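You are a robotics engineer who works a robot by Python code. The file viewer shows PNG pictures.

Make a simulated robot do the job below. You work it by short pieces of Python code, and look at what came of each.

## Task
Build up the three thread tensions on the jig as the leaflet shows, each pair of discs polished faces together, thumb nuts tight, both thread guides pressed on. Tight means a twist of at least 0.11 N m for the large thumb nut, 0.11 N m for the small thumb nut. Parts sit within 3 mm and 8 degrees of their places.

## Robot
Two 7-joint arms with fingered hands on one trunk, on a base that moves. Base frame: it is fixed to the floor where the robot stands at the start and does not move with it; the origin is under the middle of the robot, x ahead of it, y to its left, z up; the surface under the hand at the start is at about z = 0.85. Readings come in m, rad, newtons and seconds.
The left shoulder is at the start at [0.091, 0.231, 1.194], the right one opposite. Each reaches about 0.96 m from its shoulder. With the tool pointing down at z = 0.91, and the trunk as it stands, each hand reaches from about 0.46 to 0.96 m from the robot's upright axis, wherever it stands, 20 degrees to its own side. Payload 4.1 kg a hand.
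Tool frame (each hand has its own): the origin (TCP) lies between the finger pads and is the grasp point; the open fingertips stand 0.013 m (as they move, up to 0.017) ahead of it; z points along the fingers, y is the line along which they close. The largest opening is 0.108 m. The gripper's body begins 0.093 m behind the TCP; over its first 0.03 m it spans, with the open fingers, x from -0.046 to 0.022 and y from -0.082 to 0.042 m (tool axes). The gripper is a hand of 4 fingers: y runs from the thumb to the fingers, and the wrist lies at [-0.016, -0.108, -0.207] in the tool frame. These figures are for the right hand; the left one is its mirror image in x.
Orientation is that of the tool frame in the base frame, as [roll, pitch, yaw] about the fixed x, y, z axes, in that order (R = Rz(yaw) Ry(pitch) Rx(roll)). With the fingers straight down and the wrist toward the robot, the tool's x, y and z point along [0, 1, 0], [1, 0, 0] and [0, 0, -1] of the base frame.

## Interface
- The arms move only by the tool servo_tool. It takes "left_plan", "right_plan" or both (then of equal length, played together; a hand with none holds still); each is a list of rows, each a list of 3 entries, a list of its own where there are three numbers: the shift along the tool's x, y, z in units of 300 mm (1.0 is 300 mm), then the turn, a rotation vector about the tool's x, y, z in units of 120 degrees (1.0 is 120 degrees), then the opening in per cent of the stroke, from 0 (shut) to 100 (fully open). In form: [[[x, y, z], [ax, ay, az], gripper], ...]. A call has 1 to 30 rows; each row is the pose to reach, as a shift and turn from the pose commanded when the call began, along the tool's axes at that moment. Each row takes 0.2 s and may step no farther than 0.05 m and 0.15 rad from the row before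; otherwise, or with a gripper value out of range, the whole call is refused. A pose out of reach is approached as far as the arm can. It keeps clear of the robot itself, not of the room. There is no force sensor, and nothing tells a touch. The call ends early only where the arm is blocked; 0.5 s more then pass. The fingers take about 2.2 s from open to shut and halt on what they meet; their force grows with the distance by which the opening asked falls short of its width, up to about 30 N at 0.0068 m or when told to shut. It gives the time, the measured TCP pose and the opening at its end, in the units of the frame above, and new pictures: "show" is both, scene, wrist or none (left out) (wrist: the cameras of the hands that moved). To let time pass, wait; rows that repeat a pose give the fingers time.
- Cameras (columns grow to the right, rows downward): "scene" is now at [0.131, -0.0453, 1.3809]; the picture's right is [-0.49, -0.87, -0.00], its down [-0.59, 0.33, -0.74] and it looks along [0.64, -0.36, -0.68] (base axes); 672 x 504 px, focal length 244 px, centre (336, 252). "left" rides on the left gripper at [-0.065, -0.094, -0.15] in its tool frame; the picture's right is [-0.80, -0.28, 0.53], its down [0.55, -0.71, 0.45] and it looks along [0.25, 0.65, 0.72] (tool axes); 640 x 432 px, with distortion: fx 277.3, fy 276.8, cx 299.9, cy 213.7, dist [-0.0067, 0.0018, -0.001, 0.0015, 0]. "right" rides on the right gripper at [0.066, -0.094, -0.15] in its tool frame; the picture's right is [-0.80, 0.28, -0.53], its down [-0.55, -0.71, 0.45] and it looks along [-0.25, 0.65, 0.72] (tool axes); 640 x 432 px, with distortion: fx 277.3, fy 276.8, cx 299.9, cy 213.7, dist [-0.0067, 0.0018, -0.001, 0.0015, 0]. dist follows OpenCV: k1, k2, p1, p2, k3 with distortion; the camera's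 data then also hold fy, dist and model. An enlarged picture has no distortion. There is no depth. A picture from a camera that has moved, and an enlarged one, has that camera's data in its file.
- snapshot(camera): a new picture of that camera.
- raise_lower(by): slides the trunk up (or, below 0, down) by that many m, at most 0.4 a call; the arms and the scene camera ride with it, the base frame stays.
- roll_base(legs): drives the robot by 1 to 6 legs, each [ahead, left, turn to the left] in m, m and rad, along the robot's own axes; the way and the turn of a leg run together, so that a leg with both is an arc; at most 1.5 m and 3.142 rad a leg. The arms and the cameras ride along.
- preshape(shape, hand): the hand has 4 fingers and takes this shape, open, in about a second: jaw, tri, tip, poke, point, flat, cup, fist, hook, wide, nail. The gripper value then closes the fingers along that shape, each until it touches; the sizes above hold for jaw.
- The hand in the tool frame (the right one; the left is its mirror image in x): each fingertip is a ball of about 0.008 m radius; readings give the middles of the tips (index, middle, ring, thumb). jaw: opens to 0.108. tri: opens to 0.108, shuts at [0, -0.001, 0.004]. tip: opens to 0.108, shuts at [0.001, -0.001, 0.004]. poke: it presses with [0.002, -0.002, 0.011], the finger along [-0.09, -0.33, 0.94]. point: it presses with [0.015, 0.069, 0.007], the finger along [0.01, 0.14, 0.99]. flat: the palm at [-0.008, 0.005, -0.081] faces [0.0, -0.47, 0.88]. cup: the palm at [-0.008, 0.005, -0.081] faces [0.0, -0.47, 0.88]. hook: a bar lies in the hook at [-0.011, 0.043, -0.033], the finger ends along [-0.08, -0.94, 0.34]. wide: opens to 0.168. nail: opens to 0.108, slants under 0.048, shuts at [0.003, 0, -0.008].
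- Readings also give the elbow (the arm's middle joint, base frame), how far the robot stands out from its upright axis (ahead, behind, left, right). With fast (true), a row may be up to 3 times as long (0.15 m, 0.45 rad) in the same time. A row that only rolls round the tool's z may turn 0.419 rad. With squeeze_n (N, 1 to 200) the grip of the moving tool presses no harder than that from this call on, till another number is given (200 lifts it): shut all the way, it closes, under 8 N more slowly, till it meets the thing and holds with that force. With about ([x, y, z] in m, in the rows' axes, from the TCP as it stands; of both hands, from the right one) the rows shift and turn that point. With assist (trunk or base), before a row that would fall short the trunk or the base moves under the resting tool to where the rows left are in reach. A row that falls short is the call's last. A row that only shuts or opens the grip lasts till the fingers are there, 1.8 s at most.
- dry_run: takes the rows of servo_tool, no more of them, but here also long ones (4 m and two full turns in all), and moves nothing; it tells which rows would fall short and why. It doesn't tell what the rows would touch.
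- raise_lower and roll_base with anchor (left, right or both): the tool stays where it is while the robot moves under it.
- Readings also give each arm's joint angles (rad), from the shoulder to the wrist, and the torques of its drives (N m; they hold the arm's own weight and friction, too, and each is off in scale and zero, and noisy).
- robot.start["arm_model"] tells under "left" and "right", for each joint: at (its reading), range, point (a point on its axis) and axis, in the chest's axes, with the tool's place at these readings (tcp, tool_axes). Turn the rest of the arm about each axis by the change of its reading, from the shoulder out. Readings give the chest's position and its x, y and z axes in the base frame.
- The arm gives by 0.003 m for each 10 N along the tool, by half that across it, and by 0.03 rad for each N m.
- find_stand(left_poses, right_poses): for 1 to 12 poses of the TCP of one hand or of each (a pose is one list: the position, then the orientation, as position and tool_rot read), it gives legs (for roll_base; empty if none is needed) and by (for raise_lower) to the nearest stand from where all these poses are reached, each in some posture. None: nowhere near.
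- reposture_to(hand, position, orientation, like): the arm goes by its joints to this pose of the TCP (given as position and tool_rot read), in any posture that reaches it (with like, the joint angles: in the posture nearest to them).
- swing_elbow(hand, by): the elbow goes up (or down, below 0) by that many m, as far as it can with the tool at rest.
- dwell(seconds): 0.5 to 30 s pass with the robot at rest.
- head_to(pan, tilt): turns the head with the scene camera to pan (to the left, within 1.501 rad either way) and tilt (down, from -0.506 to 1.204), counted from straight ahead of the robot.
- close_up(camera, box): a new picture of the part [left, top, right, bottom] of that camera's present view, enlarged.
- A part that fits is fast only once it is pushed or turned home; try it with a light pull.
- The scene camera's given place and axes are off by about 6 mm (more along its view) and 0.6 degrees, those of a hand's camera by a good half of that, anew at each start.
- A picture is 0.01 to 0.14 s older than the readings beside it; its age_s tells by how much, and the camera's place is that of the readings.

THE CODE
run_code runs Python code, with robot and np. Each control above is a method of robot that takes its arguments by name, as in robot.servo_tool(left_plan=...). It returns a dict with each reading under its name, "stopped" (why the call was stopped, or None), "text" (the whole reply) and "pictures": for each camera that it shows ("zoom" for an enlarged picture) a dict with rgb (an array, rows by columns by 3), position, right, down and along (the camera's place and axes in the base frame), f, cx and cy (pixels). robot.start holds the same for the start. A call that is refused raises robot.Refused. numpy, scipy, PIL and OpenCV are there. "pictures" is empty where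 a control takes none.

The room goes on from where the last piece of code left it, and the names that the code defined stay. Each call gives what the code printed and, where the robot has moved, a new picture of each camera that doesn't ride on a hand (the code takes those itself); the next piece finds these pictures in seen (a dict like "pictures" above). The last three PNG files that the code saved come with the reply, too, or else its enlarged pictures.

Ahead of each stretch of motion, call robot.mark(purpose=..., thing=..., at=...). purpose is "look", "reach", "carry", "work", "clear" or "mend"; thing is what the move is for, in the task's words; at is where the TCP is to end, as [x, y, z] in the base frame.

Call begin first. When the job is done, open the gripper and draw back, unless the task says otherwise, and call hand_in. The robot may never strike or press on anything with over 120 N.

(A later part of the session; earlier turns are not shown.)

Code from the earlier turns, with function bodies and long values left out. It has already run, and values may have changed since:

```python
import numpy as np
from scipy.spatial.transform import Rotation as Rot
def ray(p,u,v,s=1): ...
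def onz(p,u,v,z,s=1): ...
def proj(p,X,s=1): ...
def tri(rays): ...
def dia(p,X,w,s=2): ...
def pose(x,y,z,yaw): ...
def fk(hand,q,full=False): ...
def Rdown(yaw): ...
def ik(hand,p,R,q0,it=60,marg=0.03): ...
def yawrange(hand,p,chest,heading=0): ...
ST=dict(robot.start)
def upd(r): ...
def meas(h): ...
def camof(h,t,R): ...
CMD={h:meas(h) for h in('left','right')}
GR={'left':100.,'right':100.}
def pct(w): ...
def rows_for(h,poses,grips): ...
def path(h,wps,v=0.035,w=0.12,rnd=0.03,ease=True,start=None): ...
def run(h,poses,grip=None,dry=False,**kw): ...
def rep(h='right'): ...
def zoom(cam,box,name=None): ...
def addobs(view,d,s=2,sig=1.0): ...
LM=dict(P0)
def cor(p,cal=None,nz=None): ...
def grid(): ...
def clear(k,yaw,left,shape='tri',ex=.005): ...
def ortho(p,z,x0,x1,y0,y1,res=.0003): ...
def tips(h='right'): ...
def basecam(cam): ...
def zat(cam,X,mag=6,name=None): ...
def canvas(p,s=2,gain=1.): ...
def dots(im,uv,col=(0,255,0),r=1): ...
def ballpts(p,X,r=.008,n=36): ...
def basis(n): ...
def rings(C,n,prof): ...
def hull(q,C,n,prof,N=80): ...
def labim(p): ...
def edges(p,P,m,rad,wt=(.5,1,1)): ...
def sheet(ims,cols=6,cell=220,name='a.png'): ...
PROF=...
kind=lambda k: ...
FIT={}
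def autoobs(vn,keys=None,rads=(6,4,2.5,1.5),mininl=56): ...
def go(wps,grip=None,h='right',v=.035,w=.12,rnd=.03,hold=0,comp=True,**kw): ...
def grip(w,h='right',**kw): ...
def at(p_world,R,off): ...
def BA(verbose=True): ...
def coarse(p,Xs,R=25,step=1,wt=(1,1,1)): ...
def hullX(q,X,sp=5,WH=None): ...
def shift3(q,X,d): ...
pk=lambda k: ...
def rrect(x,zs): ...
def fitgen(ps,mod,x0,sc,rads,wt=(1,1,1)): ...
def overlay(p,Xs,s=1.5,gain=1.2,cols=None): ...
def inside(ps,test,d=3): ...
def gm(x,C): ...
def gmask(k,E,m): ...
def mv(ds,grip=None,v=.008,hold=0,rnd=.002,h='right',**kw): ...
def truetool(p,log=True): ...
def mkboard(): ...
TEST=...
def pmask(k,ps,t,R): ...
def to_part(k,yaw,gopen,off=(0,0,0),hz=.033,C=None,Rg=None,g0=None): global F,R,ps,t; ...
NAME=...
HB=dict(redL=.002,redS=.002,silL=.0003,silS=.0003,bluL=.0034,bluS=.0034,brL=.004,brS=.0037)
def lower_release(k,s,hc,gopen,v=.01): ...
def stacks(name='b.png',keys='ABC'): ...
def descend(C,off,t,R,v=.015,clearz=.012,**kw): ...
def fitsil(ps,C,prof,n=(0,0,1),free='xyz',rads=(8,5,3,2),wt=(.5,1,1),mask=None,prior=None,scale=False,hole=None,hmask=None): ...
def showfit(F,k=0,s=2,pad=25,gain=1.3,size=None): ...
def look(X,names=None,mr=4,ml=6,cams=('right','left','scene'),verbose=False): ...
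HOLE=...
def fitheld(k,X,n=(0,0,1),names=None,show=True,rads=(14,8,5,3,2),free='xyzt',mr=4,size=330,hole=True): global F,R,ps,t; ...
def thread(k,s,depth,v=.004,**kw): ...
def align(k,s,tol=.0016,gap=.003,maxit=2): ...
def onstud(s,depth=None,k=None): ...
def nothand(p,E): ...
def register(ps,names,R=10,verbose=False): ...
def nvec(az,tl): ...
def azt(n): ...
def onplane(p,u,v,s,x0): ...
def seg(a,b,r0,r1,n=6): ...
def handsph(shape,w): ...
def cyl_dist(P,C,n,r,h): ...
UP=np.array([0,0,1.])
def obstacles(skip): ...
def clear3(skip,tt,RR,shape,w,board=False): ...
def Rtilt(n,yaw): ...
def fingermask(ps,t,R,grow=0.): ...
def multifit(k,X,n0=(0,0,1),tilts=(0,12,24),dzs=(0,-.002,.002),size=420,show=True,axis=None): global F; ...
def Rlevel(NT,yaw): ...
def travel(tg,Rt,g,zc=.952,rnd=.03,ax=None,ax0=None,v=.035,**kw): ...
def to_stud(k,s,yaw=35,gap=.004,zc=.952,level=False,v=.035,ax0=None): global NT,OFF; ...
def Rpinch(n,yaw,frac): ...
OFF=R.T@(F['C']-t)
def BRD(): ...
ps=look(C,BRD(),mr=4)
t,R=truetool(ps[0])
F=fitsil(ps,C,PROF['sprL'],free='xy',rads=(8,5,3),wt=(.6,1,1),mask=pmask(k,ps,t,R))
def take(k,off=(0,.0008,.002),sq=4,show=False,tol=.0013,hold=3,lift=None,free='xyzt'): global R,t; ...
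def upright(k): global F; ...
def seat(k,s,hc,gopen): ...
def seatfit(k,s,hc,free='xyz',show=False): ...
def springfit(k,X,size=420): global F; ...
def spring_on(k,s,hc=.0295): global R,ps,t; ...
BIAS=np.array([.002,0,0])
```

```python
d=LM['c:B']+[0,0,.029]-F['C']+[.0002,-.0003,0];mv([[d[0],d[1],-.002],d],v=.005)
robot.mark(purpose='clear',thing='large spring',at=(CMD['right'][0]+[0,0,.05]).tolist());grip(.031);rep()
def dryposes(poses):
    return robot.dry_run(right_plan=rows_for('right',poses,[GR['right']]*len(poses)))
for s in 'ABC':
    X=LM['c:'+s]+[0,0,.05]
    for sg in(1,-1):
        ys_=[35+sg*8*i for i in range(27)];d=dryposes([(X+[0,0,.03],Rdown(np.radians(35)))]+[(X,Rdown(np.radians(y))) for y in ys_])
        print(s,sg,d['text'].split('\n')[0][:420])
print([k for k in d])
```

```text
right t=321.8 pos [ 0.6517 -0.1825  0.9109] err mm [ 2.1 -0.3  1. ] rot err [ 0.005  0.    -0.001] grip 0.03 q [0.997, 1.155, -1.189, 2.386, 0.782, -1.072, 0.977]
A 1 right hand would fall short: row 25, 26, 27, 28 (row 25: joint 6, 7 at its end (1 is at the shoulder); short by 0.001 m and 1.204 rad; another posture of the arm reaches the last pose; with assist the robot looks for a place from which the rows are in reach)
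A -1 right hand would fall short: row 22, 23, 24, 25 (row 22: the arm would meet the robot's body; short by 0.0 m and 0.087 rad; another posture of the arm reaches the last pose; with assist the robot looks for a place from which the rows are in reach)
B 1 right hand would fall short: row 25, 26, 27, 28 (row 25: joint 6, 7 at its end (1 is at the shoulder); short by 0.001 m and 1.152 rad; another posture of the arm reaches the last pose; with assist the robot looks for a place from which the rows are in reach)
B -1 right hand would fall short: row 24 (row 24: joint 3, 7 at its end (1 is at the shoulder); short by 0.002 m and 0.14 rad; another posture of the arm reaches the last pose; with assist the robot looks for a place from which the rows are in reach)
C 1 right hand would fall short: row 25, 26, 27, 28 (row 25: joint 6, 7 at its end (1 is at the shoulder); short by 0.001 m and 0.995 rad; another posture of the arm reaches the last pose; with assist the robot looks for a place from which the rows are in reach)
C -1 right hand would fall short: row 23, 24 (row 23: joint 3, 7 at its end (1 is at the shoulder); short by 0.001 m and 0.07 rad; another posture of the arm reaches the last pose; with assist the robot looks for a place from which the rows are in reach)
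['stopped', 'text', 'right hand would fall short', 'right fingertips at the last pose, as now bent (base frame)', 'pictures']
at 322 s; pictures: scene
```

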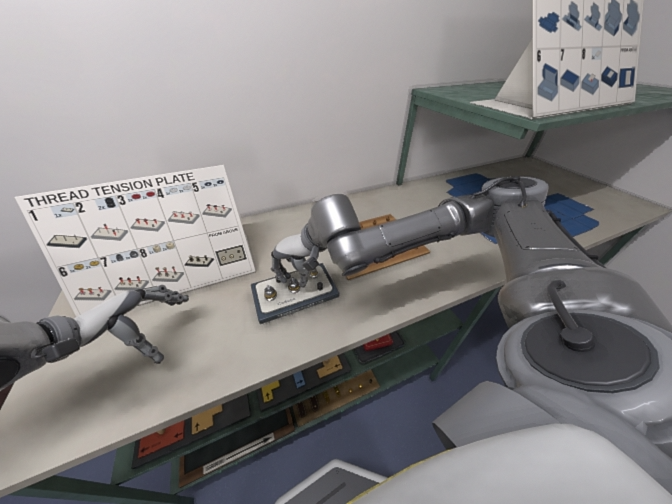

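```python
for k in('nutL1','nutL2'):
    for zz in(.0045,.006):
        o=[]
        for y in range(-60,50,5):
            RR=Rtilt(FIT[k]['n'],y);a,b=clear3([k],at(FIT[k]['C'],RR,[0,.001,zz]),RR,'tri',.034,True);o.append('%d:%d/%d'%(y,round(a*1e3),round(b*1e3)))
        print(k,zz,' '.join(o))
k='nutL1';n=FIT[k]['n'];C=FIT[k]['C'];Rg=Rtilt(n,-30);tg=at(C,Rg,[0,.001,.005]);tc,Rc=CMD['right']
d=run('right',path('right',[(tc+[0,0,.06],Rc),(tg-Rg[:,2]*.1,Rg),(tg,Rg)],v=.05,w=.15),dry=True);print(d['text'])
```

```text
nutL1 0.0045 -60:-2/-2 -55:-1/-1 -50:0/0 -45:1/2 -40:2/3 -35:3/2 -30:4/1 -25:5/1 -20:6/0 -15:7/-1 -10:7/-2 -5:8/-3 0:9/-4 5:10/-4 10:10/-5 15:9/-6 20:8/-6 25:7/-7 30:6/-7 35:5/-7 40:3/-7 45:1/-7
nutL1 0.006 -60:0/0 -55:0/1 -50:1/2 -45:2/3 -40:3/4 -35:4/3 -30:5/3 -25:6/2 -20:7/1 -15:8/0 -10:8/-1 -5:9/-2 0:10/-2 5:11/-3 10:11/-4 15:10/-4 20:9/-5 25:8/-5 30:7/-6 35:5/-6 40:3/-6 45:1/-6
nutL2 0.0045 -60:2/-6 -55:4/-6 -50:5/-6 -45:6/-6 -40:7/-5 -35:8/-5 -30:9/-5 -25:10/-4 -20:11/-4 -15:10/-3 -10:9/-2 -5:8/-2 0:7/-1 5:6/0 10:5/1 15:5/2 20:4/2 25:3/3 30:2/2 35:0/1 40:-1/0 45:-2/-1
nutL2 0.006 -60:3/-4 -55:4/-4 -50:6/-4 -45:7/-4 -40:8/-4 -35:9/-4 -30:10/-3 -25:11/-3 -20:12/-2 -15:11/-2 -10:10/-1 -5:9/0 0:8/1 5:7/1 10:7/2 15:6/3 20:5/4 25:4/5 30:3/4 35:1/3 40:0/2 45:0/1
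every row is in reach
right fingertips at the last pose, as now bent (base frame): [[0.784, -0.53, 0.87], [0.776, -0.544, 0.879], [0.753, -0.513, 0.942], [0.738, -0.516, 0.873]]
at 322 s; pictures: scene
```

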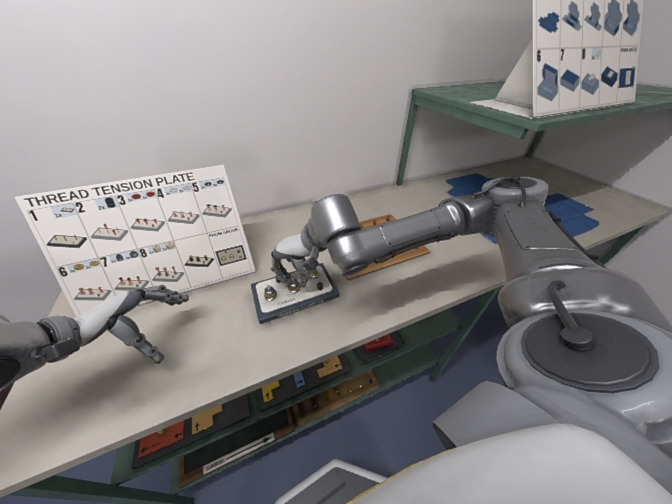

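```python
def to_tilted(k,yaw,off,gopen,g0=None,hz=.03):
    global ps,t,R,F
    n=FIT[k]['n'];C=FIT[k]['C'];Rg=Rtilt(n,yaw);tg=at(C,Rg,off)-BIAS
    robot.mark(purpose='reach',thing=NAME[kind(k)],at=tg.tolist())
    travel(tg-Rg[:,2]*hz,Rg,gopen if g0 is None else (g0,gopen),ax=Rg[:,2],zc=.95);rep()
    ps=look(C,BRD(),mr=3.5);t,R=truetool(ps[0])
    F=fitsil(ps,C,PROF[kind(k)],n=n,free='xyzt',rads=(8,5,3,2),wt=(.8,1,1),mask=pmask(k,ps,t,R),hole=HOLE[kind(k)],hmask=fingermask(ps,t,R),prior=.1)
    print(k,F['C'],((F['C']-C)*1e3).round(1),azt(F['n']),azt(n),F['inl'],'in tool',R.T@(F['C']-t),ST['right_fingertips'])
    sheet([showfit(F,i,size=330,gain=1.3,pad=30) for i in range(3)],3,330)
TEST['nu']=lambda c:(c[:,0]>22)&(c[:,2]>.5)&(c[:,1]<6)
to_tilted('nutL1',-30,(0,.001,.005),.034);stacks()
```

```text
right t=326.0 pos [ 0.7652 -0.5103  0.9019] err mm [ 2.1 -0.1 -0.5] rot err [ 0.004 -0.001 -0.001] grip 0.0318 q [1.08, 1.211, -1.34, 1.855, 0.654, -1.627, 1.342]
true tool [ 0.7654 -0.5106  0.9029] -cmd mm [ 2.3 -0.4  0.5] -meas [ 0.2 -0.3  1. ] rot [ 4.6 -1.8 -2.3]
nutL1 [ 0.7593 -0.526   0.8719] [ 0.2  0.5 -0.1] [67.7 27.2] [66.4 29.6] [33, 41, 28, 36, 36, 8] in tool [0.0009 0.0006 0.0352] [[0.0094, 0.0241, 0.0043], [-0.0104, 0.0249, 0.0038], [-0.0269, -0.0084, -0.0596], [-0.001, -0.0241, 0.0046]]
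at 326 s; pictures: scene, a.png, b.png
```

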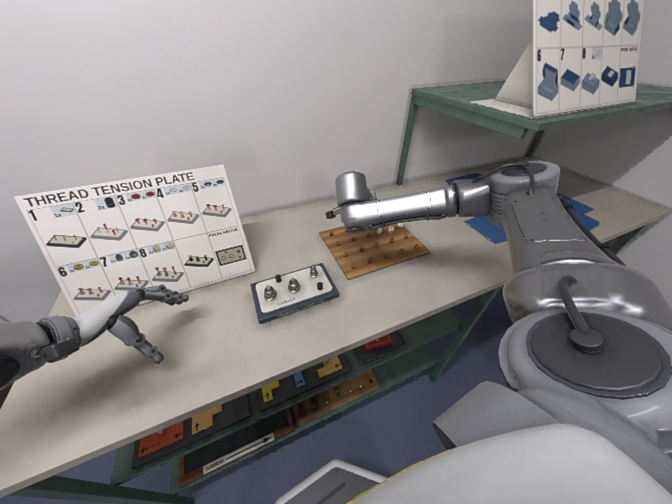

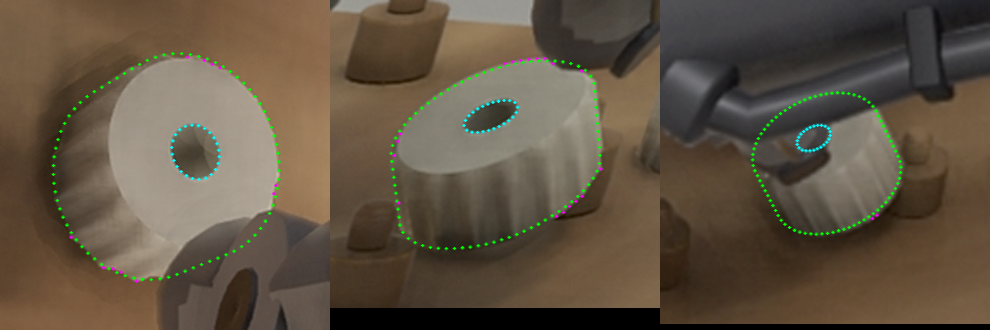

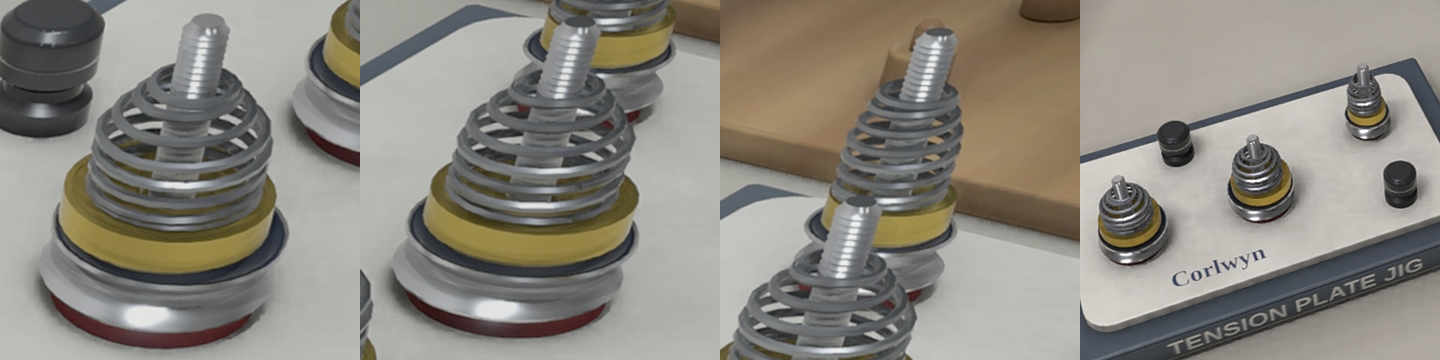

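```python
take('nutL1',(0,.0008,.005),sq=6,show=True,lift=nvec(66,10),tol=.0013);print(R.T@F['n'])
assert ST['right_grip_width']>.014
```

```text
true tool [ 0.7588 -0.5243  0.8755] -cmd mm [ 1.4 -1.2 -0.2] -meas [-0.6 -0.4  0.9] rot [ 5.5 -1.  -2.3]
before closing, off by (tool) [ 0.7  0.3 -1.2]
right t=328.7 pos [ 0.7596 -0.5236  0.875 ] err mm [ 2.2 -0.5 -0.7] rot err [ 0.006 -0.    -0.001] grip 0.0171 q [1.031, 1.215, -1.368, 1.834, 0.611, -1.569, 1.37]
right t=329.8 pos [ 0.7598 -0.5214  0.8937] err mm [ 1.  -1.5 -1.7] rot err [ 0.005 -0.001 -0.003] grip 0.0169 q [1.054, 1.225, -1.349, 1.852, 0.635, -1.595, 1.349]
true tool [ 0.7605 -0.5215  0.8947] -cmd mm [ 1.6 -1.6 -0.7] -meas [ 0.7 -0.1  1. ] rot [ 5.9 -0.6 -2.9]
nutL1 C [ 0.7617 -0.5235  0.8909] n [0.2259 0.4395 0.8694] [28, 17, 0, 28, 25, 0] in tool [0.0008 0.0018 0.0039] tips [[0.0092, 0.0174, 0.0056], [-0.01, 0.017, 0.0046], [-0.0275, -0.0049, -0.0712], [-0.0002, -0.0159, 0.003]]
[62.8 29.6]
[ 0.0082  0.0275 -0.9996]
at 330 s; pictures: scene, a.png
```

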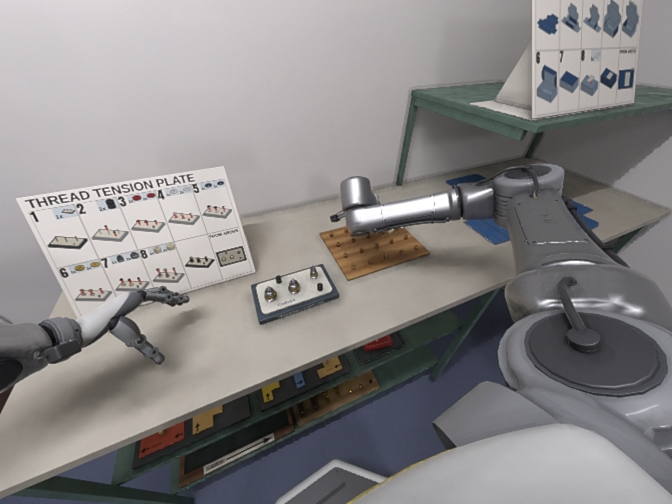

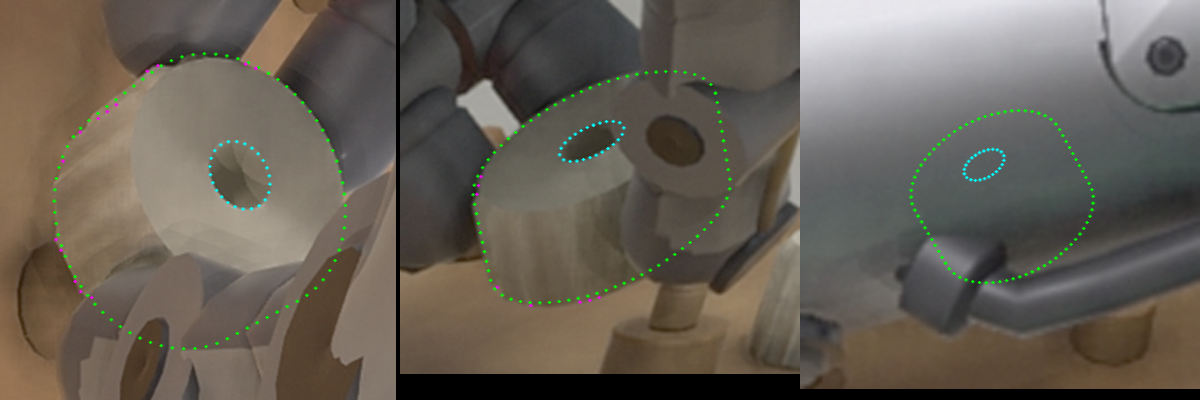

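```python
to_stud('nutL1','A',yaw=35,gap=.004,zc=.95,level=True,v=.03)
```

```text
right t=334.5 pos [ 0.6567 -0.1215  0.937 ] err mm [ 1.  -0.1 -0.5] rot err [ 0.003 -0.    -0.001] grip 0.0172 q [1.089, 1.011, -1.194, 2.37, 0.771, -1.182, 1.077]
true tool [ 0.6568 -0.1215  0.9382] -cmd mm [ 1.  -0.1  0.6] -meas [ 0.1 -0.   1.2] rot [ 2.9  0.8 -1. ]
nutL1 C [ 0.6576 -0.1196  0.9343] n [ 0.0137 -0.018   0.9997] [29, 34, 46, 36, 36, 36] in tool [0.0011 0.0016 0.0039] tips [[0.0099, 0.0171, 0.0033], [-0.01, 0.0168, 0.0054], [-0.0271, -0.0055, -0.0682], [0.0, -0.016, 0.0036]]
to stud top mm [-0.3 -0.3 11.2] [-52.7   1.3]
at 335 s; pictures: scene, a.png
```

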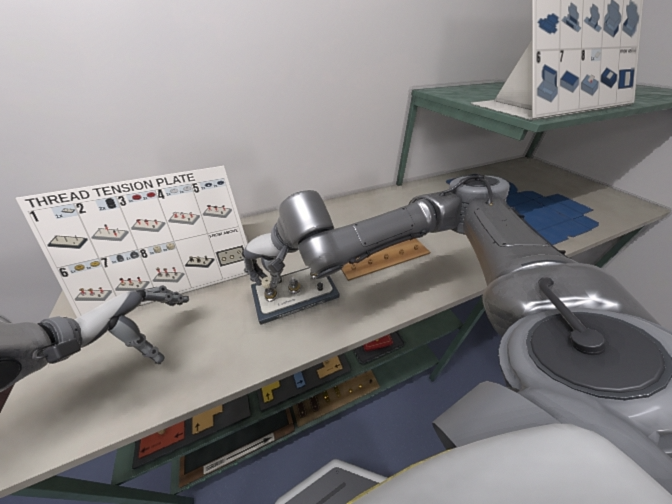

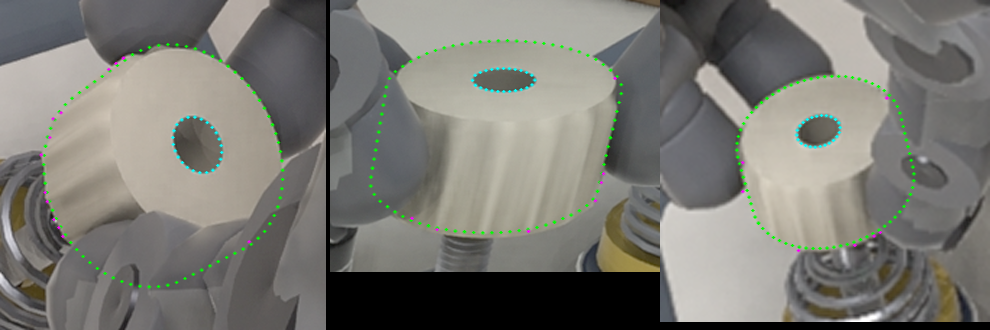

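```python
def nutstate(k,s):
    e=F['C']-LM['c:'+s];print('  nut off',(e[:2]*1e3).round(1),'bottom over plate %.2f'%((e[2]-HB[kind(k)])*1e3),'tilt',azt(F['n']),'tq',ST['right_joint torques'])
thread('nutL1','A',.0035-.0071,v=.003);nutstate('nutL1','A')
```

```text
right t=335.8 pos [ 0.6567 -0.1201  0.932 ] err mm [0.6 1.2 2. ] rot err [ 0.003 -0.    -0.001] grip 0.0172 q [1.075, 1.004, -1.201, 2.365, 0.75, -1.178, 1.077]
true tool [ 0.6568 -0.1209  0.9313] -cmd mm [0.7 0.4 1.3] -meas [ 0.1 -0.8 -0.7] rot [ 2.8  0.6 -2.3]
nutL1 C [ 0.6577 -0.1191  0.9272] n [ 0.0068 -0.0058  1.    ] [27, 31, 40, 33, 30, 36] in tool [0.0009 0.0016 0.0042] tips [[0.0099, 0.0171, 0.0033], [-0.01, 0.0168, 0.0054], [-0.0271, -0.0055, -0.0682], [0.0, -0.016, 0.0036]]
to stud top mm [-0.2  0.2  4. ]
  nut off [-0.2  0.2] bottom over plate 41.84 tilt [-40.3   0.5] tq [15.23, 7.21, 12.69, 3.99, -1.0, 0.3, -0.01]
at 336 s; pictures: scene, a.png
```

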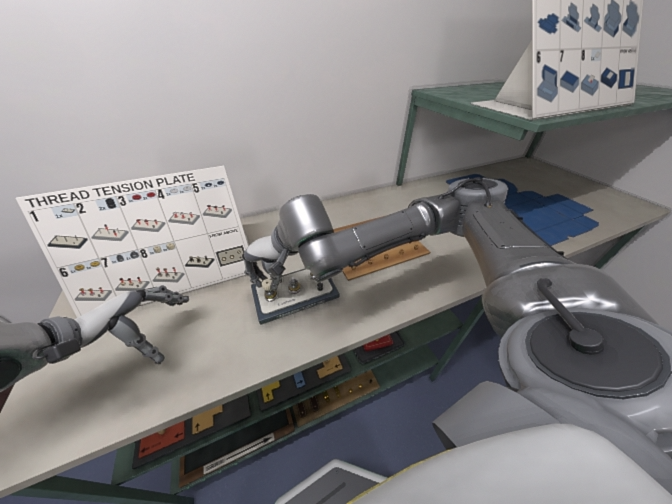

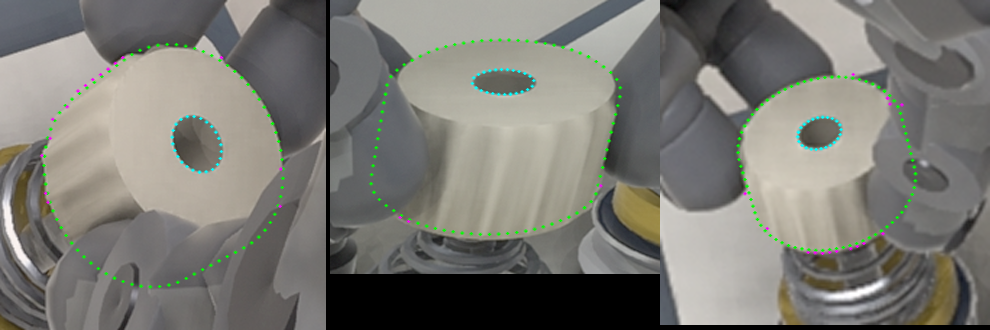

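```python
def nutlook(k,s,**kw):
    off=R.T@(F['C']-t);fitheld(k,lambda t,R:t+R@off,**kw);nutstate(k,s)
mv([[0,0,-.004]],v=.002);rep();nutlook('nutL1','A')
```

```text
right t=337.1 pos [ 0.6573 -0.1207  0.9285] err mm [1.2 0.6 2.5] rot err [ 0.003 -0.    -0.001] grip 0.0162 q [1.073, 1.005, -1.218, 2.36, 0.737, -1.164, 1.079]
true tool [ 0.6572 -0.1213  0.9285] -cmd mm [ 1.1 -0.   2.5] -meas [-0.1 -0.6  0. ] rot [ 3.2 -0.9 -0.5]
nutL1 C [ 0.6578 -0.1194  0.9253] n [0.0022 0.0041 1.    ] [30, 30, 42, 36, 34, 36] in tool [0.0012 0.0016 0.0033] tips [[0.0099, 0.0171, 0.0033], [-0.0095, 0.0175, 0.0043], [-0.0268, -0.005, -0.0688], [0.0, -0.016, 0.0036]]
  nut off [-0. -0.] bottom over plate 39.91 tilt [61.7  0.3] tq [13.71, 7.76, 10.37, 3.03, -0.61, 0.06, -0.08]
at 337 s; pictures: scene, a.png
```

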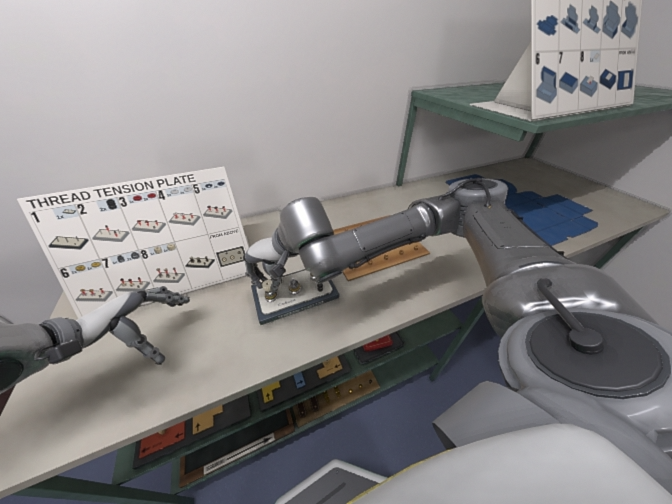

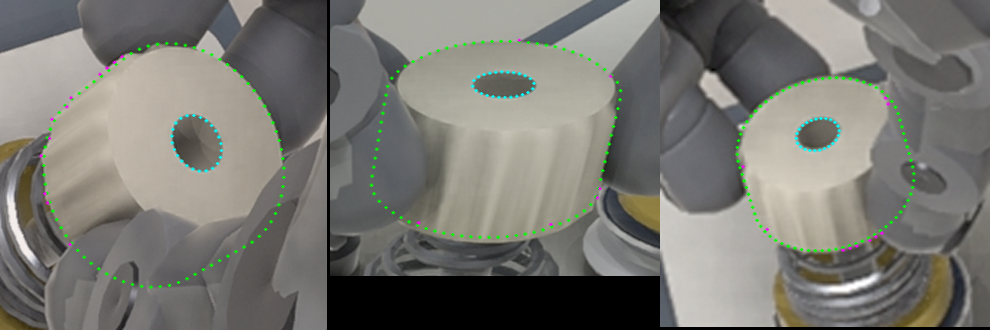

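```python
def yaw_of(Rm): return np.degrees(np.arctan2(Rm[1,1],Rm[0,1]))
def turn_about(offc,ddeg,dz=0,step=.14,grip=None,**kw):
    tc,Rc=CMD['right'];P=tc+Rc@offc;a=np.radians(ddeg);n=int(np.ceil(abs(a)/step+.9));w=np.ones(n);w[0]=.6;w[-1]=.5;s=np.cumsum(w)/w.sum();pl=[]
    for f in s:
        Rn=Rot.from_euler('z',a*f).as_matrix()@Rc;pl.append((P+[0,0,dz*f]-Rn@offc,Rn))
    return run('right',pl,grip,**kw)
robot.mark(purpose='work',thing='large thumb nut',at=t.tolist())
turn_about(np.array([.0011,.0014,.0033]),-90);rep();nutlook('nutL1','A',free='xyz')
```

```text
right t=340.2 pos [ 0.6572 -0.1182  0.9263] err mm [2.3 0.7 0.3] rot err [-0.003 -0.008 -0.   ] grip 0.0183 q [1.473, 0.642, -1.48, 2.203, 1.21, -2.023, 2.796]
true tool [ 0.6554 -0.1188  0.9267] -cmd mm [0.5 0.2 0.7] -meas [-1.8 -0.6  0.4] rot [-1.7 -6.1 -3.5]
nutL1 C [ 0.6581 -0.1193  0.9246] n [0. 0. 1.] [31, 17, 23, 23, 1, 22] in tool [0.0018 0.0019 0.0022] tips [[0.0097, 0.0182, 0.004], [-0.0095, 0.0175, 0.0043], [-0.027, -0.0034, -0.07], [0.0007, -0.0164, 0.0029]]
  nut off [0.2 0. ] bottom over plate 39.22 tilt [0. 0.] tq [16.45, 5.45, 10.1, 2.48, -0.01, -0.65, -0.17]
at 340 s; pictures: scene, a.png
```

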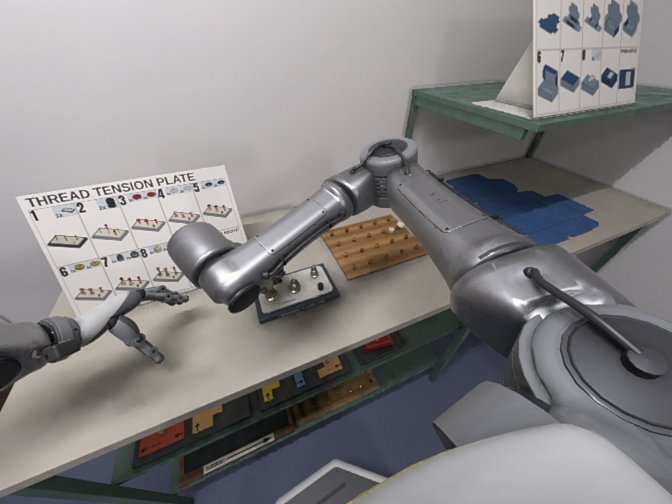

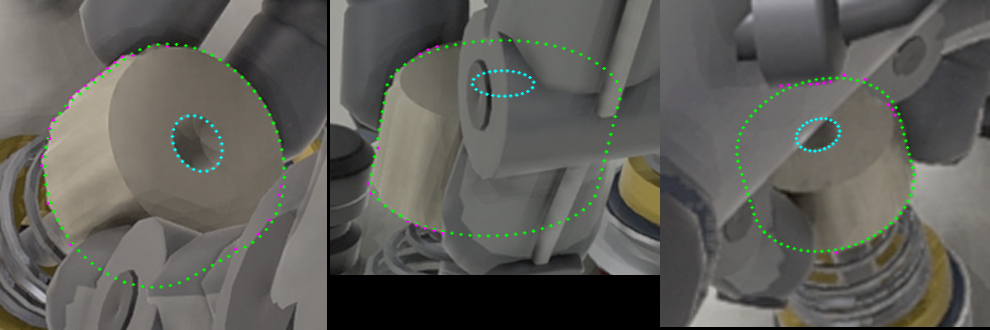

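```python
def rollposes(X,y0,y1,step=.33):
    a=np.radians(y1-y0);n=int(np.ceil(abs(a)/step+1));w=np.ones(n);w[0]=.55;w[-1]=.45;s=np.cumsum(w)/w.sum()
    return [(X,Rdown(np.radians(y0)+a*f)) for f in s]
def swingback(s,y1,zc,gopen,bias=(.0012,0,.0005)):
    tc,Rc=CMD['right'];y0=yaw_of(Rc);X=np.r_[LM['c:'+s][:2],zc]-bias
    pl=[(tc,Rc),(X,Rdown(np.radians(y0)))]+rollposes(X,y0,y1)
    d=run('right',pl,pct(gopen),dry=True);assert 'every row' in d['text'],d['text']
    run('right',pl,pct(gopen));rep()
def nutfit(k,s,h,show=True,cams=('right','left','scene')):
    global ps,t,R,F
    X=LM['c:'+s]+[0,0,h+HB[kind(k)]];ps=look(X,cams=cams,mr=4);t,R=truetool(ps[0])
    F=fitsil(ps,X,PROF[kind(k)],free='z',rads=(10,6,3,2),wt=(.8,1,1),mask=pmask(k,ps,t,R),hole=HOLE[kind(k)],hmask=fingermask(ps,t,R))
    hb=F['C'][2]-LM['c:'+s][2]-HB[kind(k)];print(k,'bottom %.2f'%(hb*1e3),F['inl'],'in tool',R.T@(F['C']-t),'yaw %.1f'%yaw_of(R),'tq',ST['right_joint torques'],ST['right_fingertips'])
    if show: sheet([showfit(F,i,size=330,gain=1.4,pad=30) for i in range(len(ps))],3,330)
    return hb
swingback('A',130,F['C'][2]+.003,.035);hb=nutfit('nutL1','A',.0392)
```

```text
Traceback (most recent call last):
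  File "code128", line 17, in <module>
    swingback('A',130,F['C'][2]+.003,.035);hb=nutfit('nutL1','A',.0392)
    ~~~~~~~~~^^^^^^^^^^^^^^^^^^^^^^^^^^^^^
  File "code128", line 8, in swingback
    d=run('right',pl,pct(gopen),dry=True);assert 'every row' in d['text'],d['text']
                                                 ^^^^^^^^^^^^^^^^^^^^^^^^
AssertionError: right hand would fall short: row 13 (row 13: the arm would meet the robot's body; short by 0.0 m and 2.059 rad; another posture of the arm reaches the last pose; with assist the robot looks for a place from which the rows are in reach)
right fingertips at the last pose, as now bent (base frame): [[0.639, -0.112, 0.923], [0.654, -0.101, 0.923], [0.681, -0.105, 0.997], [0.668, -0.132, 0.924]]
at 340 s; pictures: scene
```

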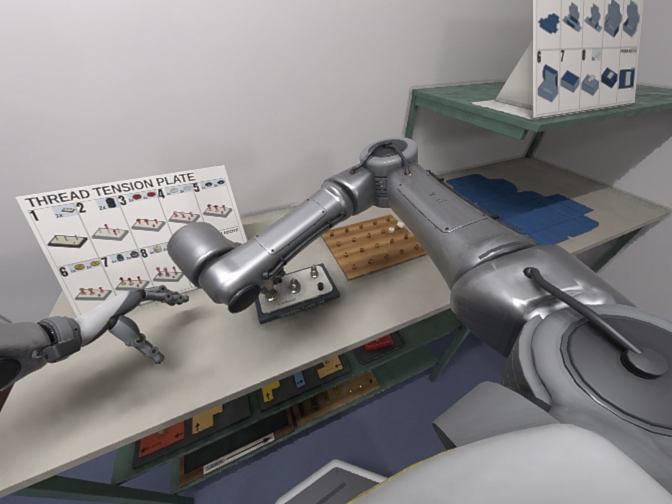

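```python
swingback('A',120,F['C'][2]+.003,.035);hb=nutfit('nutL1','A',.0392)
```

```text
right t=344.7 pos [ 0.6579 -0.1192  0.9279] err mm [1.3 0.2 0.8] rot err [0.004 0.001 0.003] grip 0.0346 q [1.513, 0.941, -1.463, 1.855, 2.236, -1.011, -1.117]
true tool [ 0.6588 -0.1179  0.9283] -cmd mm [2.2 1.5 1.2] -meas [0.9 1.3 0.4] rot [ 4.2 -2.7  2.5]
nutL1 bottom 39.68 [42, 0, 67, 20, 0, 35] in tool [ 0.0016 -0.0008  0.0033] yaw 120.1 tq [19.46, 6.47, 13.49, 0.36, 0.01, 0.06, -0.01] [[0.0091, 0.0252, 0.0036], [-0.0094, 0.0258, 0.005], [-0.0273, -0.0077, -0.0599], [-0.0022, -0.0265, 0.0033]]
at 345 s; pictures: scene, a.png
```

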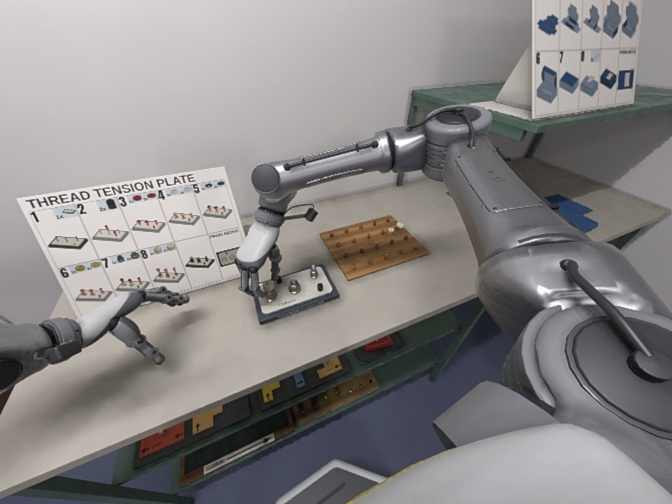

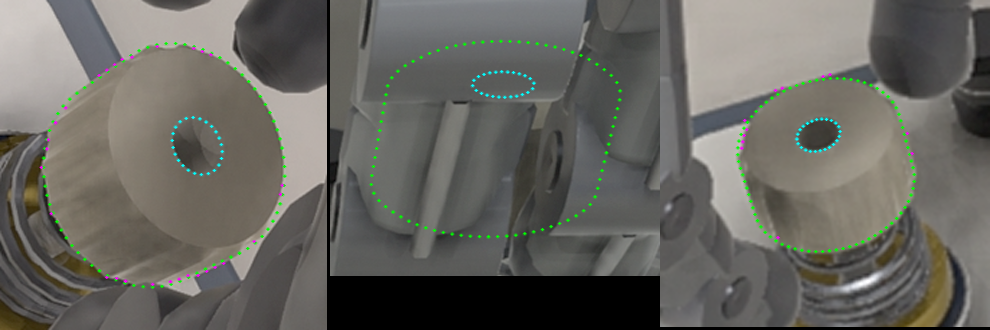

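```python
def rows_for(h,poses,grips):
    t0,R0=CMD[h];out=[];prev=np.zeros(3)
    for (t,R),g in zip(poses,grips):
        rv=Rot.from_matrix(R0.T@R).as_rotvec();a=np.linalg.norm(rv)
        if a>1e-6: rv=min((rv+k*2*np.pi*rv/a for k in(-1,0,1)),key=lambda x:np.linalg.norm(x-prev))
        prev=rv;out.append([(R0.T@(t-t0)/0.3).tolist(),(rv/np.radians(120)).tolist(),float(g)])
    return out
def stroke(s,y1,zc,sq,bias=(.0014,.0005,.0008),step=.2):
    tc,Rc=CMD['right'];y0=yaw_of(Rc);y0+=360*(y0<-150);X=np.r_[LM['c:'+s][:2],zc]-bias
    pl=[(X,Rc)]*3+rollposes(X,y0,y1,step);gs=[GR['right']]+[0]*(len(pl)-1)
    if np.linalg.norm(X-tc)<.0008: pl=pl[1:];gs=gs[1:]
    d=run('right',pl,gs,dry=True);assert 'every row' in d['text'],d['text']
    run('right',pl,gs,squeeze_n=sq);rep()
def swingback(s,y1,gopen,step=.33):
    tc,Rc=CMD['right'];y0=yaw_of(Rc);pl=[(tc,Rc)]+rollposes(tc,y0,y1,step)
    d=run('right',pl,pct(gopen),dry=True);assert 'every row' in d['text'],d['text']
    run('right',pl,pct(gopen));rep()
stroke('A',-40,F['C'][2]+.003,6);print(ST['right_fingertips'],ST['right_joint torques'])
swingback('A',170,.035);hb=nutfit('nutL1','A',.0392)
```

```text
right t=349.4 pos [ 0.6592 -0.1218  0.9268] err mm [ 2.8 -1.9 -0.4] rot err [ 0.001 -0.003 -0.002] grip 0.0181 q [1.564, 0.724, -1.623, 2.278, 1.098, -1.798, 2.59]
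[[0.0091, 0.016, 0.0044], [-0.0098, 0.014, 0.004], [-0.0269, -0.0037, -0.0715], [-0.0012, -0.0186, 0.0031]] [17.69, 3.88, 12.86, 2.66, -0.85, 0.06, 0.0]
right t=354.9 pos [ 0.6588 -0.1208  0.9272] err mm [ 2.4 -0.9 -0. ] rot err [ 0.002 -0.003 -0.003] grip 0.0349 q [1.55, 0.712, -1.436, 1.613, 2.292, -1.562, -1.822]
true tool [ 0.6578 -0.1184  0.9268] -cmd mm [ 1.3  1.4 -0.4] -meas [-1.   2.4 -0.4] rot [ 3.4 -4.2 -1.7]
nutL1 bottom 39.29 [41, 25, 4, 28, 30, 0] in tool [ 0.0009 -0.0002  0.0022] yaw 169.9 tq [20.51, 7.38, 12.79, 0.75, 0.17, -0.28, -0.06] [[0.0095, 0.0249, 0.0039], [-0.0092, 0.0252, 0.0047], [-0.0271, -0.0071, -0.0595], [-0.0018, -0.0257, 0.0029]]
at 355 s; pictures: scene, a.png
```

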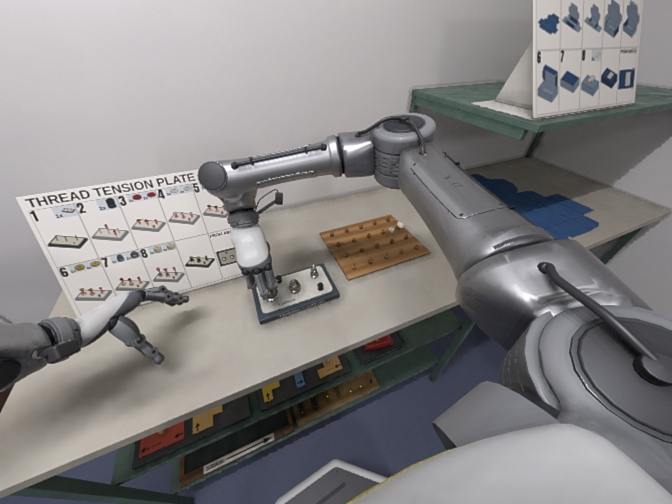

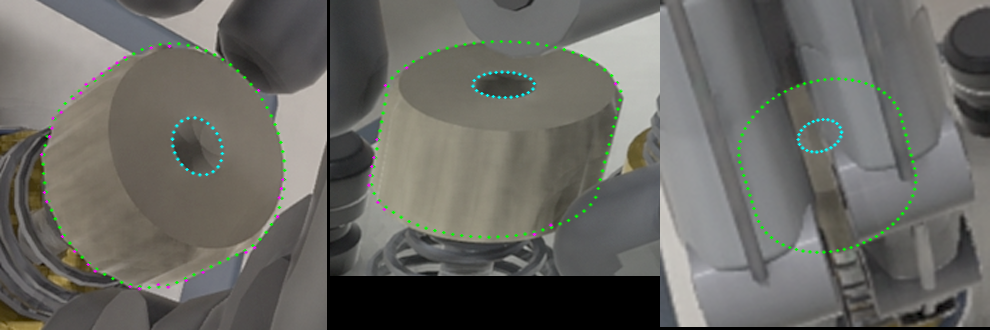

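```python
HL={'A':[hb]}
def rundown(k,s,nmax,sq,gopen,ylo=-40,yhi=170):
    for i in range(nmax):
        h0=HL[s][-1];stroke(s,ylo,LM['c:'+s][2]+h0+HB[kind(k)]+.0025,sq);tq=ST['right_joint torques']
        swingback(s,yhi,gopen);h=nutfit(k,s,h0-.0005,cams=('right','left'));HL[s].append(h);print('sank %.2f'%((h0-h)*1e3),tq)
        if h0-h<.0003: break
rundown('nutL1','A',3,6,.035)
```

```text
right t=360.6 pos [ 0.659  -0.1206  0.9275] err mm [ 2.6 -0.7  1.2] rot err [ 0.005  0.    -0.001] grip 0.0175 q [1.559, 0.726, -1.613, 2.278, 1.098, -1.799, 2.587]
right t=365.5 pos [ 0.6579 -0.1188  0.9264] err mm [1.5 1.1 0.1] rot err [ 0.002  0.002 -0.001] grip 0.0341 q [1.522, 0.71, -1.391, 1.613, 2.272, -1.592, -1.801]
true tool [ 0.6571 -0.1177  0.9273] -cmd mm [0.7 2.1 0.9] -meas [-0.8  1.1  0.9] rot [4.  2.  1.5]
nutL1 bottom 38.73 [44, 24, 27, 29] in tool [ 0.0015 -0.001   0.0032] yaw 170.1 tq [21.13, 6.98, 12.64, 0.81, 0.13, -0.32, -0.01] [[0.0093, 0.0263, 0.005], [-0.0091, 0.0252, 0.0051], [-0.0269, -0.007, -0.0604], [-0.0014, -0.0258, 0.0025]]
sank 0.56 [17.64, 5.64, 10.74, 2.67, -0.39, -0.76, -0.16]
right t=371.4 pos [ 0.6584 -0.1204  0.9273] err mm [ 2.  -0.5  1.5] rot err [0.    0.002 0.004] grip 0.0175 q [1.541, 0.723, -1.6, 2.274, 1.089, -1.817, 2.573]
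right t=376.2 pos [ 0.6569 -0.1196  0.9268] err mm [0.5 0.3 1. ] rot err [ 0.003  0.001 -0.001] grip 0.0354 q [1.553, 0.712, -1.435, 1.609, 2.3, -1.567, -1.824]
true tool [ 0.657  -0.1175  0.9268] -cmd mm [0.5 2.4 1. ] -meas [0.1 2.1 0. ] rot [4.5 1.3 1.2]
nutL1 bottom 38.16 [46, 22, 27, 33] in tool [ 0.0017 -0.0012  0.0033] yaw 170.1 tq [20.99, 7.03, 12.43, 0.25, 0.12, -0.35, 0.01] [[0.0097, 0.0254, 0.0041], [-0.0091, 0.0262, 0.0043], [-0.0272, -0.0082, -0.0597], [-0.0022, -0.0258, 0.0032]]
sank 0.56 [18.2, 5.02, 12.61, 1.76, -1.02, -0.4, -0.03]
right t=381.9 pos [ 0.6592 -0.1203  0.9258] err mm [ 2.8 -0.4  0.6] rot err [ 0.004 -0.006 -0.006] grip 0.0158 q [1.576, 0.724, -1.634, 2.279, 1.101, -1.787, 2.601]
right t=386.8 pos [ 0.6587 -0.1207  0.9262] err mm [ 2.3 -0.8  1. ] rot err [ 0.001 -0.001  0.006] grip 0.0346 q [1.813, 0.634, -2.162, 1.346, -0.457, 1.382, 0.698]
true tool [ 0.6577 -0.1188  0.9264] -cmd mm [1.3 1.1 1.2] -meas [-1.   1.9  0.2] rot [ 0.5 -2.5  4.1]
nutL1 bottom 37.60 [50, 25, 28, 32] in tool [ 0.0006 -0.0002  0.0035] yaw 170.2 tq [20.81, 7.07, 9.27, -2.32, 1.23, 0.42, -0.05] [[0.0102, 0.0256, 0.0049], [-0.0097, 0.025, 0.004], [-0.0271, -0.0073, -0.0603], [-0.0021, -0.0261, 0.0034]]
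sank 0.56 [16.89, 6.25, 10.49, 2.38, -0.38, -1.01, -0.2]
at 387 s; pictures: scene, a.png
```

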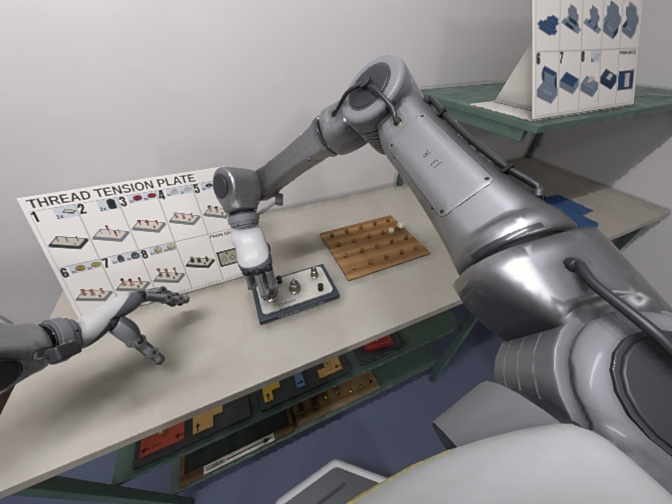

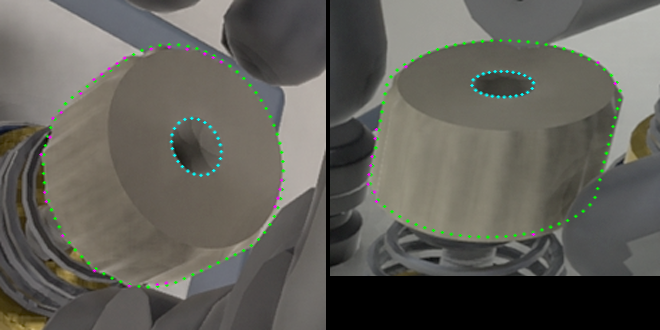

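```python
tc,Rc=CMD['right'];print(yaw_of(Rc),ST['right_joint angles'] if 'right_joint angles' in ST else ST.keys())
for y1 in (-40,-70,-100):
    pl=[(tc,Rc)]*2+rollposes(tc,170,y1,.2)
    d=run('right',pl,[0]*len(pl),dry=True);print(y1,len(pl),d['text'][:400])
print([ (j['range']) for j in robot.start['arm_model']['right']['joints']] if 'joints' in robot.start['arm_model']['right'] else robot.start['arm_model']['right'])
h=nutfit('nutL1','A',.0376,cams=('right','left'))
```

```text
170.0 [1.813, 0.634, -2.162, 1.346, -0.457, 1.382, 0.698]
-40 22 every row is in reach
right fingertips at the last pose, as now bent (base frame): [[0.683, -0.128, 0.92], [0.671, -0.143, 0.921], [0.635, -0.136, 0.985], [0.637, -0.105, 0.922]]
-70 24 every row is in reach
right fingertips at the last pose, as now bent (base frame): [[0.676, -0.14, 0.92], [0.658, -0.146, 0.921], [0.63, -0.123, 0.985], [0.647, -0.096, 0.922]]
-100 27 every row is in reach
right fingertips at the last pose, as now bent (base frame): [[0.663, -0.146, 0.92], [0.645, -0.143, 0.921], [0.632, -0.108, 0.985], [0.66, -0.094, 0.922]]
{'at': [-0.39532, 1.3357, 0.95312, 2.30122, 1.49906, -1.54811, 0.45396], 'range': [[-1.15192, 2.96706], [-0.40143, 2.56563], [-2.56563, 2.56563], [0.03491, 2.51327], [-2.86234, 2.86234], [-2.00713, 2.00713], [-3.00197, 3.00197]], 'point': [[0.0663, -0.1634, 0.0008], [0.0579, -0.2365, 0.0025], [0.0354, -0.3469, -0.0197], [0.0083, -0.6131, -0.055], [0.0975, -0.5949, 0.0071], [0.2838, -0.5547, 0.1424], [0.3172, -0.5549, 0.0987]], 'axis': [[-0.0009, -0.9548, 0.2974], [-0.924, 0.1145, 0.3647], [-0.1958, -0.9612, -0.1941], [-0.5631, -0.0519, 0.8248], [0.7286, 0.4397, 0.5251], [0.3485, -0.8981, 0.2684], [0.606, -0.0025, -0.7955]], 'slides': [False, False, False, False, False, False, False], 'tcp':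 [0.3931, -0.5392, -0.064], 'tool_axes': [[0.0003, 1.0, -0.003], [1.0, -0.0003, 0.0052], [0.0052, -0.003, -1.0]]}
true tool [ 0.6577 -0.1187  0.9264] -cmd mm [1.3 1.1 1.2] -meas [-1.   2.   0.2] rot [ 0.7 -2.5  3.6]
nutL1 bottom 37.60 [50, 25, 30, 29] in tool [ 0.0006 -0.0002  0.0035] yaw 170.2 tq [20.81, 7.07, 9.27, -2.32, 1.23, 0.42, -0.05] [[0.0102, 0.0256, 0.0049], [-0.0097, 0.025, 0.004], [-0.0271, -0.0073, -0.0603], [-0.0021, -0.0261, 0.0034]]
at 387 s; pictures: scene, a.png
```

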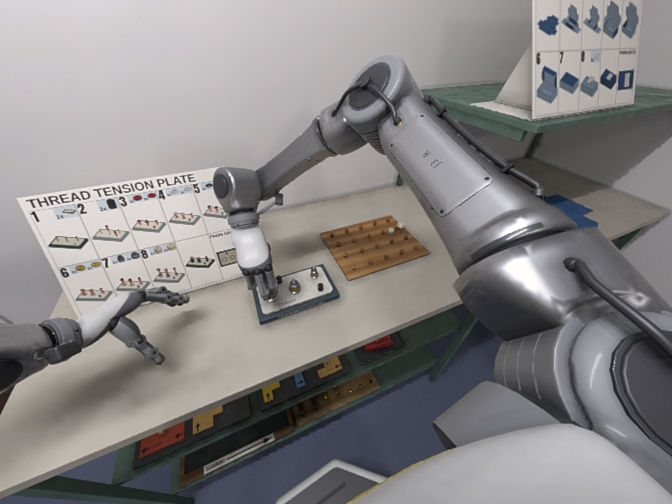

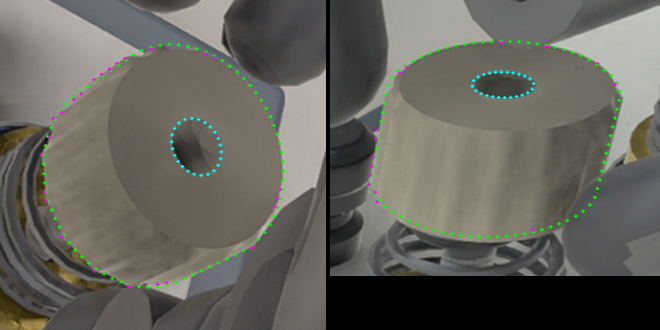

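```python
robot.mark(purpose='work',thing='large thumb nut',at=[0.6578,-0.1194,0.924])
rundown('nutL1','A',1,6,.035);print(ST['right_joint angles'],ST.get('right_elbow'))
```

```text
right t=392.3 pos [ 0.6592 -0.1201  0.9242] err mm [ 2.8 -0.2 -0.5] rot err [-0.001 -0.003 -0.002] grip 0.0165 q [1.983, 0.639, -2.07, 2.281, 1.216, -1.354, 2.763]
right t=396.5 pos [ 0.6575 -0.1194  0.9256] err mm [1.1 0.5 0.9] rot err [ 0.006  0.003 -0.002] grip 0.0361 q [1.834, 0.628, -2.199, 1.356, -0.419, 1.367, 0.674]
true tool [ 0.6572 -0.118   0.9257] -cmd mm [0.8 1.8 1.1] -meas [-0.3  1.4  0.1] rot [ 7.3  0.7 -0.3]
nutL1 bottom 36.97 [46, 26, 32, 31] in tool [ 0.0012 -0.0009  0.0034] yaw 170.0 tq [21.55, 7.17, 8.48, -2.62, 1.16, 0.46, 0.0] [[0.0099, 0.0248, 0.0041], [-0.0098, 0.0243, 0.0042], [-0.0268, -0.0079, -0.0601], [-0.002, -0.0269, 0.0027]]
sank 0.63 [16.95, 6.26, 7.42, 1.51, 0.16, -0.88, -0.21]
[1.834, 0.628, -2.199, 1.356, -0.419, 1.367, 0.674] [0.5672, -0.3434, 1.3002]
at 397 s; pictures: scene, a.png
```

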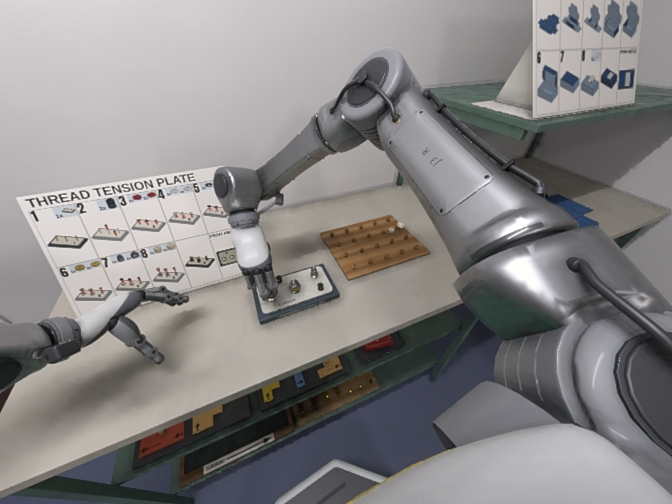

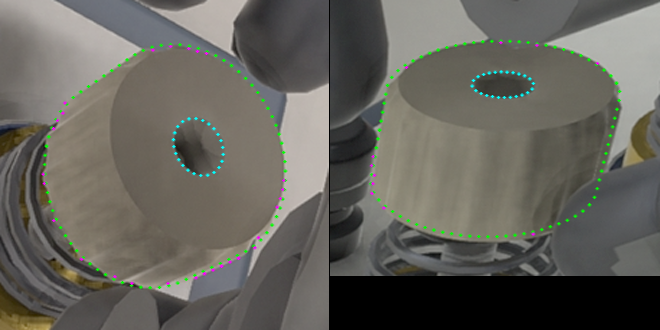

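```python
TQ=[]
def rundown(k,s,nmax,sq,gopen,ylo=-40,yhi=170):
    for i in range(nmax):
        h0=HL[s][-1];stroke(s,ylo,LM['c:'+s][2]+h0+HB[kind(k)]+.0025,sq);tq=ST['right_joint torques'];TQ.append((s,sq,ylo,tq,ST['right_joint angles'],ST['right_fingertips']))
        swingback(s,yhi,gopen);h=nutfit(k,s,h0-.0005,cams=('right','left'));HL[s].append(h);print('sank %.2f'%((h0-h)*1e3),tq)
        if h0-h<.0003: break
rundown('nutL1','A',2,6,.035)
```

```text
right t=402.0 pos [ 0.6579 -0.1211  0.9226] err mm [ 1.5 -1.2 -1.4] rot err [-0.    -0.003  0.   ] grip 0.0196 q [1.993, 0.634, -2.082, 2.279, 1.216, -1.339, 2.763]
right t=406.3 pos [ 0.6585 -0.1193  0.9234] err mm [ 2.1  0.6 -0.6] rot err [ 0.003  0.    -0.005] grip 0.0368 q [1.827, 0.628, -2.196, 1.353, -0.428, 1.365, 0.677]
true tool [ 0.6578 -0.119   0.9244] -cmd mm [1.4 0.9 0.4] -meas [-0.7  0.3  1. ] rot [ 6.  -1.2 -2.6]
nutL1 bottom 36.40 [40, 25, 32, 33] in tool [ 0.0004 -0.0001  0.0026] yaw 169.9 tq [21.55, 7.08, 8.46, -2.69, 1.19, 0.47, -0.01] [[0.0094, 0.0249, 0.0041], [-0.0089, 0.0258, 0.0036], [-0.0274, -0.008, -0.0602], [-0.0014, -0.0267, 0.0025]]
sank 0.57 [17.89, 5.38, 10.0, -0.16, -0.78, -0.32, -0.03]
right t=412.2 pos [ 0.6577 -0.1198  0.9237] err mm [1.3 0.1 0.2] rot err [ 0.001 -0.004  0.001] grip 0.0181 q [1.984, 0.635, -2.079, 2.283, 1.21, -1.347, 2.766]
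right t=416.4 pos [ 0.6591 -0.1195  0.9242] err mm [2.7 0.4 0.7] rot err [0.005 0.004 0.   ] grip 0.0357 q [1.829, 0.625, -2.199, 1.351, -0.422, 1.368, 0.672]
true tool [ 0.6579 -0.1187  0.9241] -cmd mm [1.4 1.2 0.6] -meas [-1.2  0.8 -0.1] rot [4.1 1.6 1.9]
nutL1 bottom 35.94 [46, 24, 27, 31] in tool [ 0.0007 -0.0001  0.0028] yaw 170.1 tq [21.52, 7.5, 8.28, -2.34, 1.19, 0.35, 0.0] [[0.0094, 0.025, 0.0041], [-0.0099, 0.025, 0.0042], [-0.0272, -0.0072, -0.0596], [-0.0018, -0.0256, 0.003]]
sank 0.46 [17.05, 6.91, 6.48, 1.44, 0.39, -1.22, -0.19]
at 416 s; pictures: scene, a.png
```

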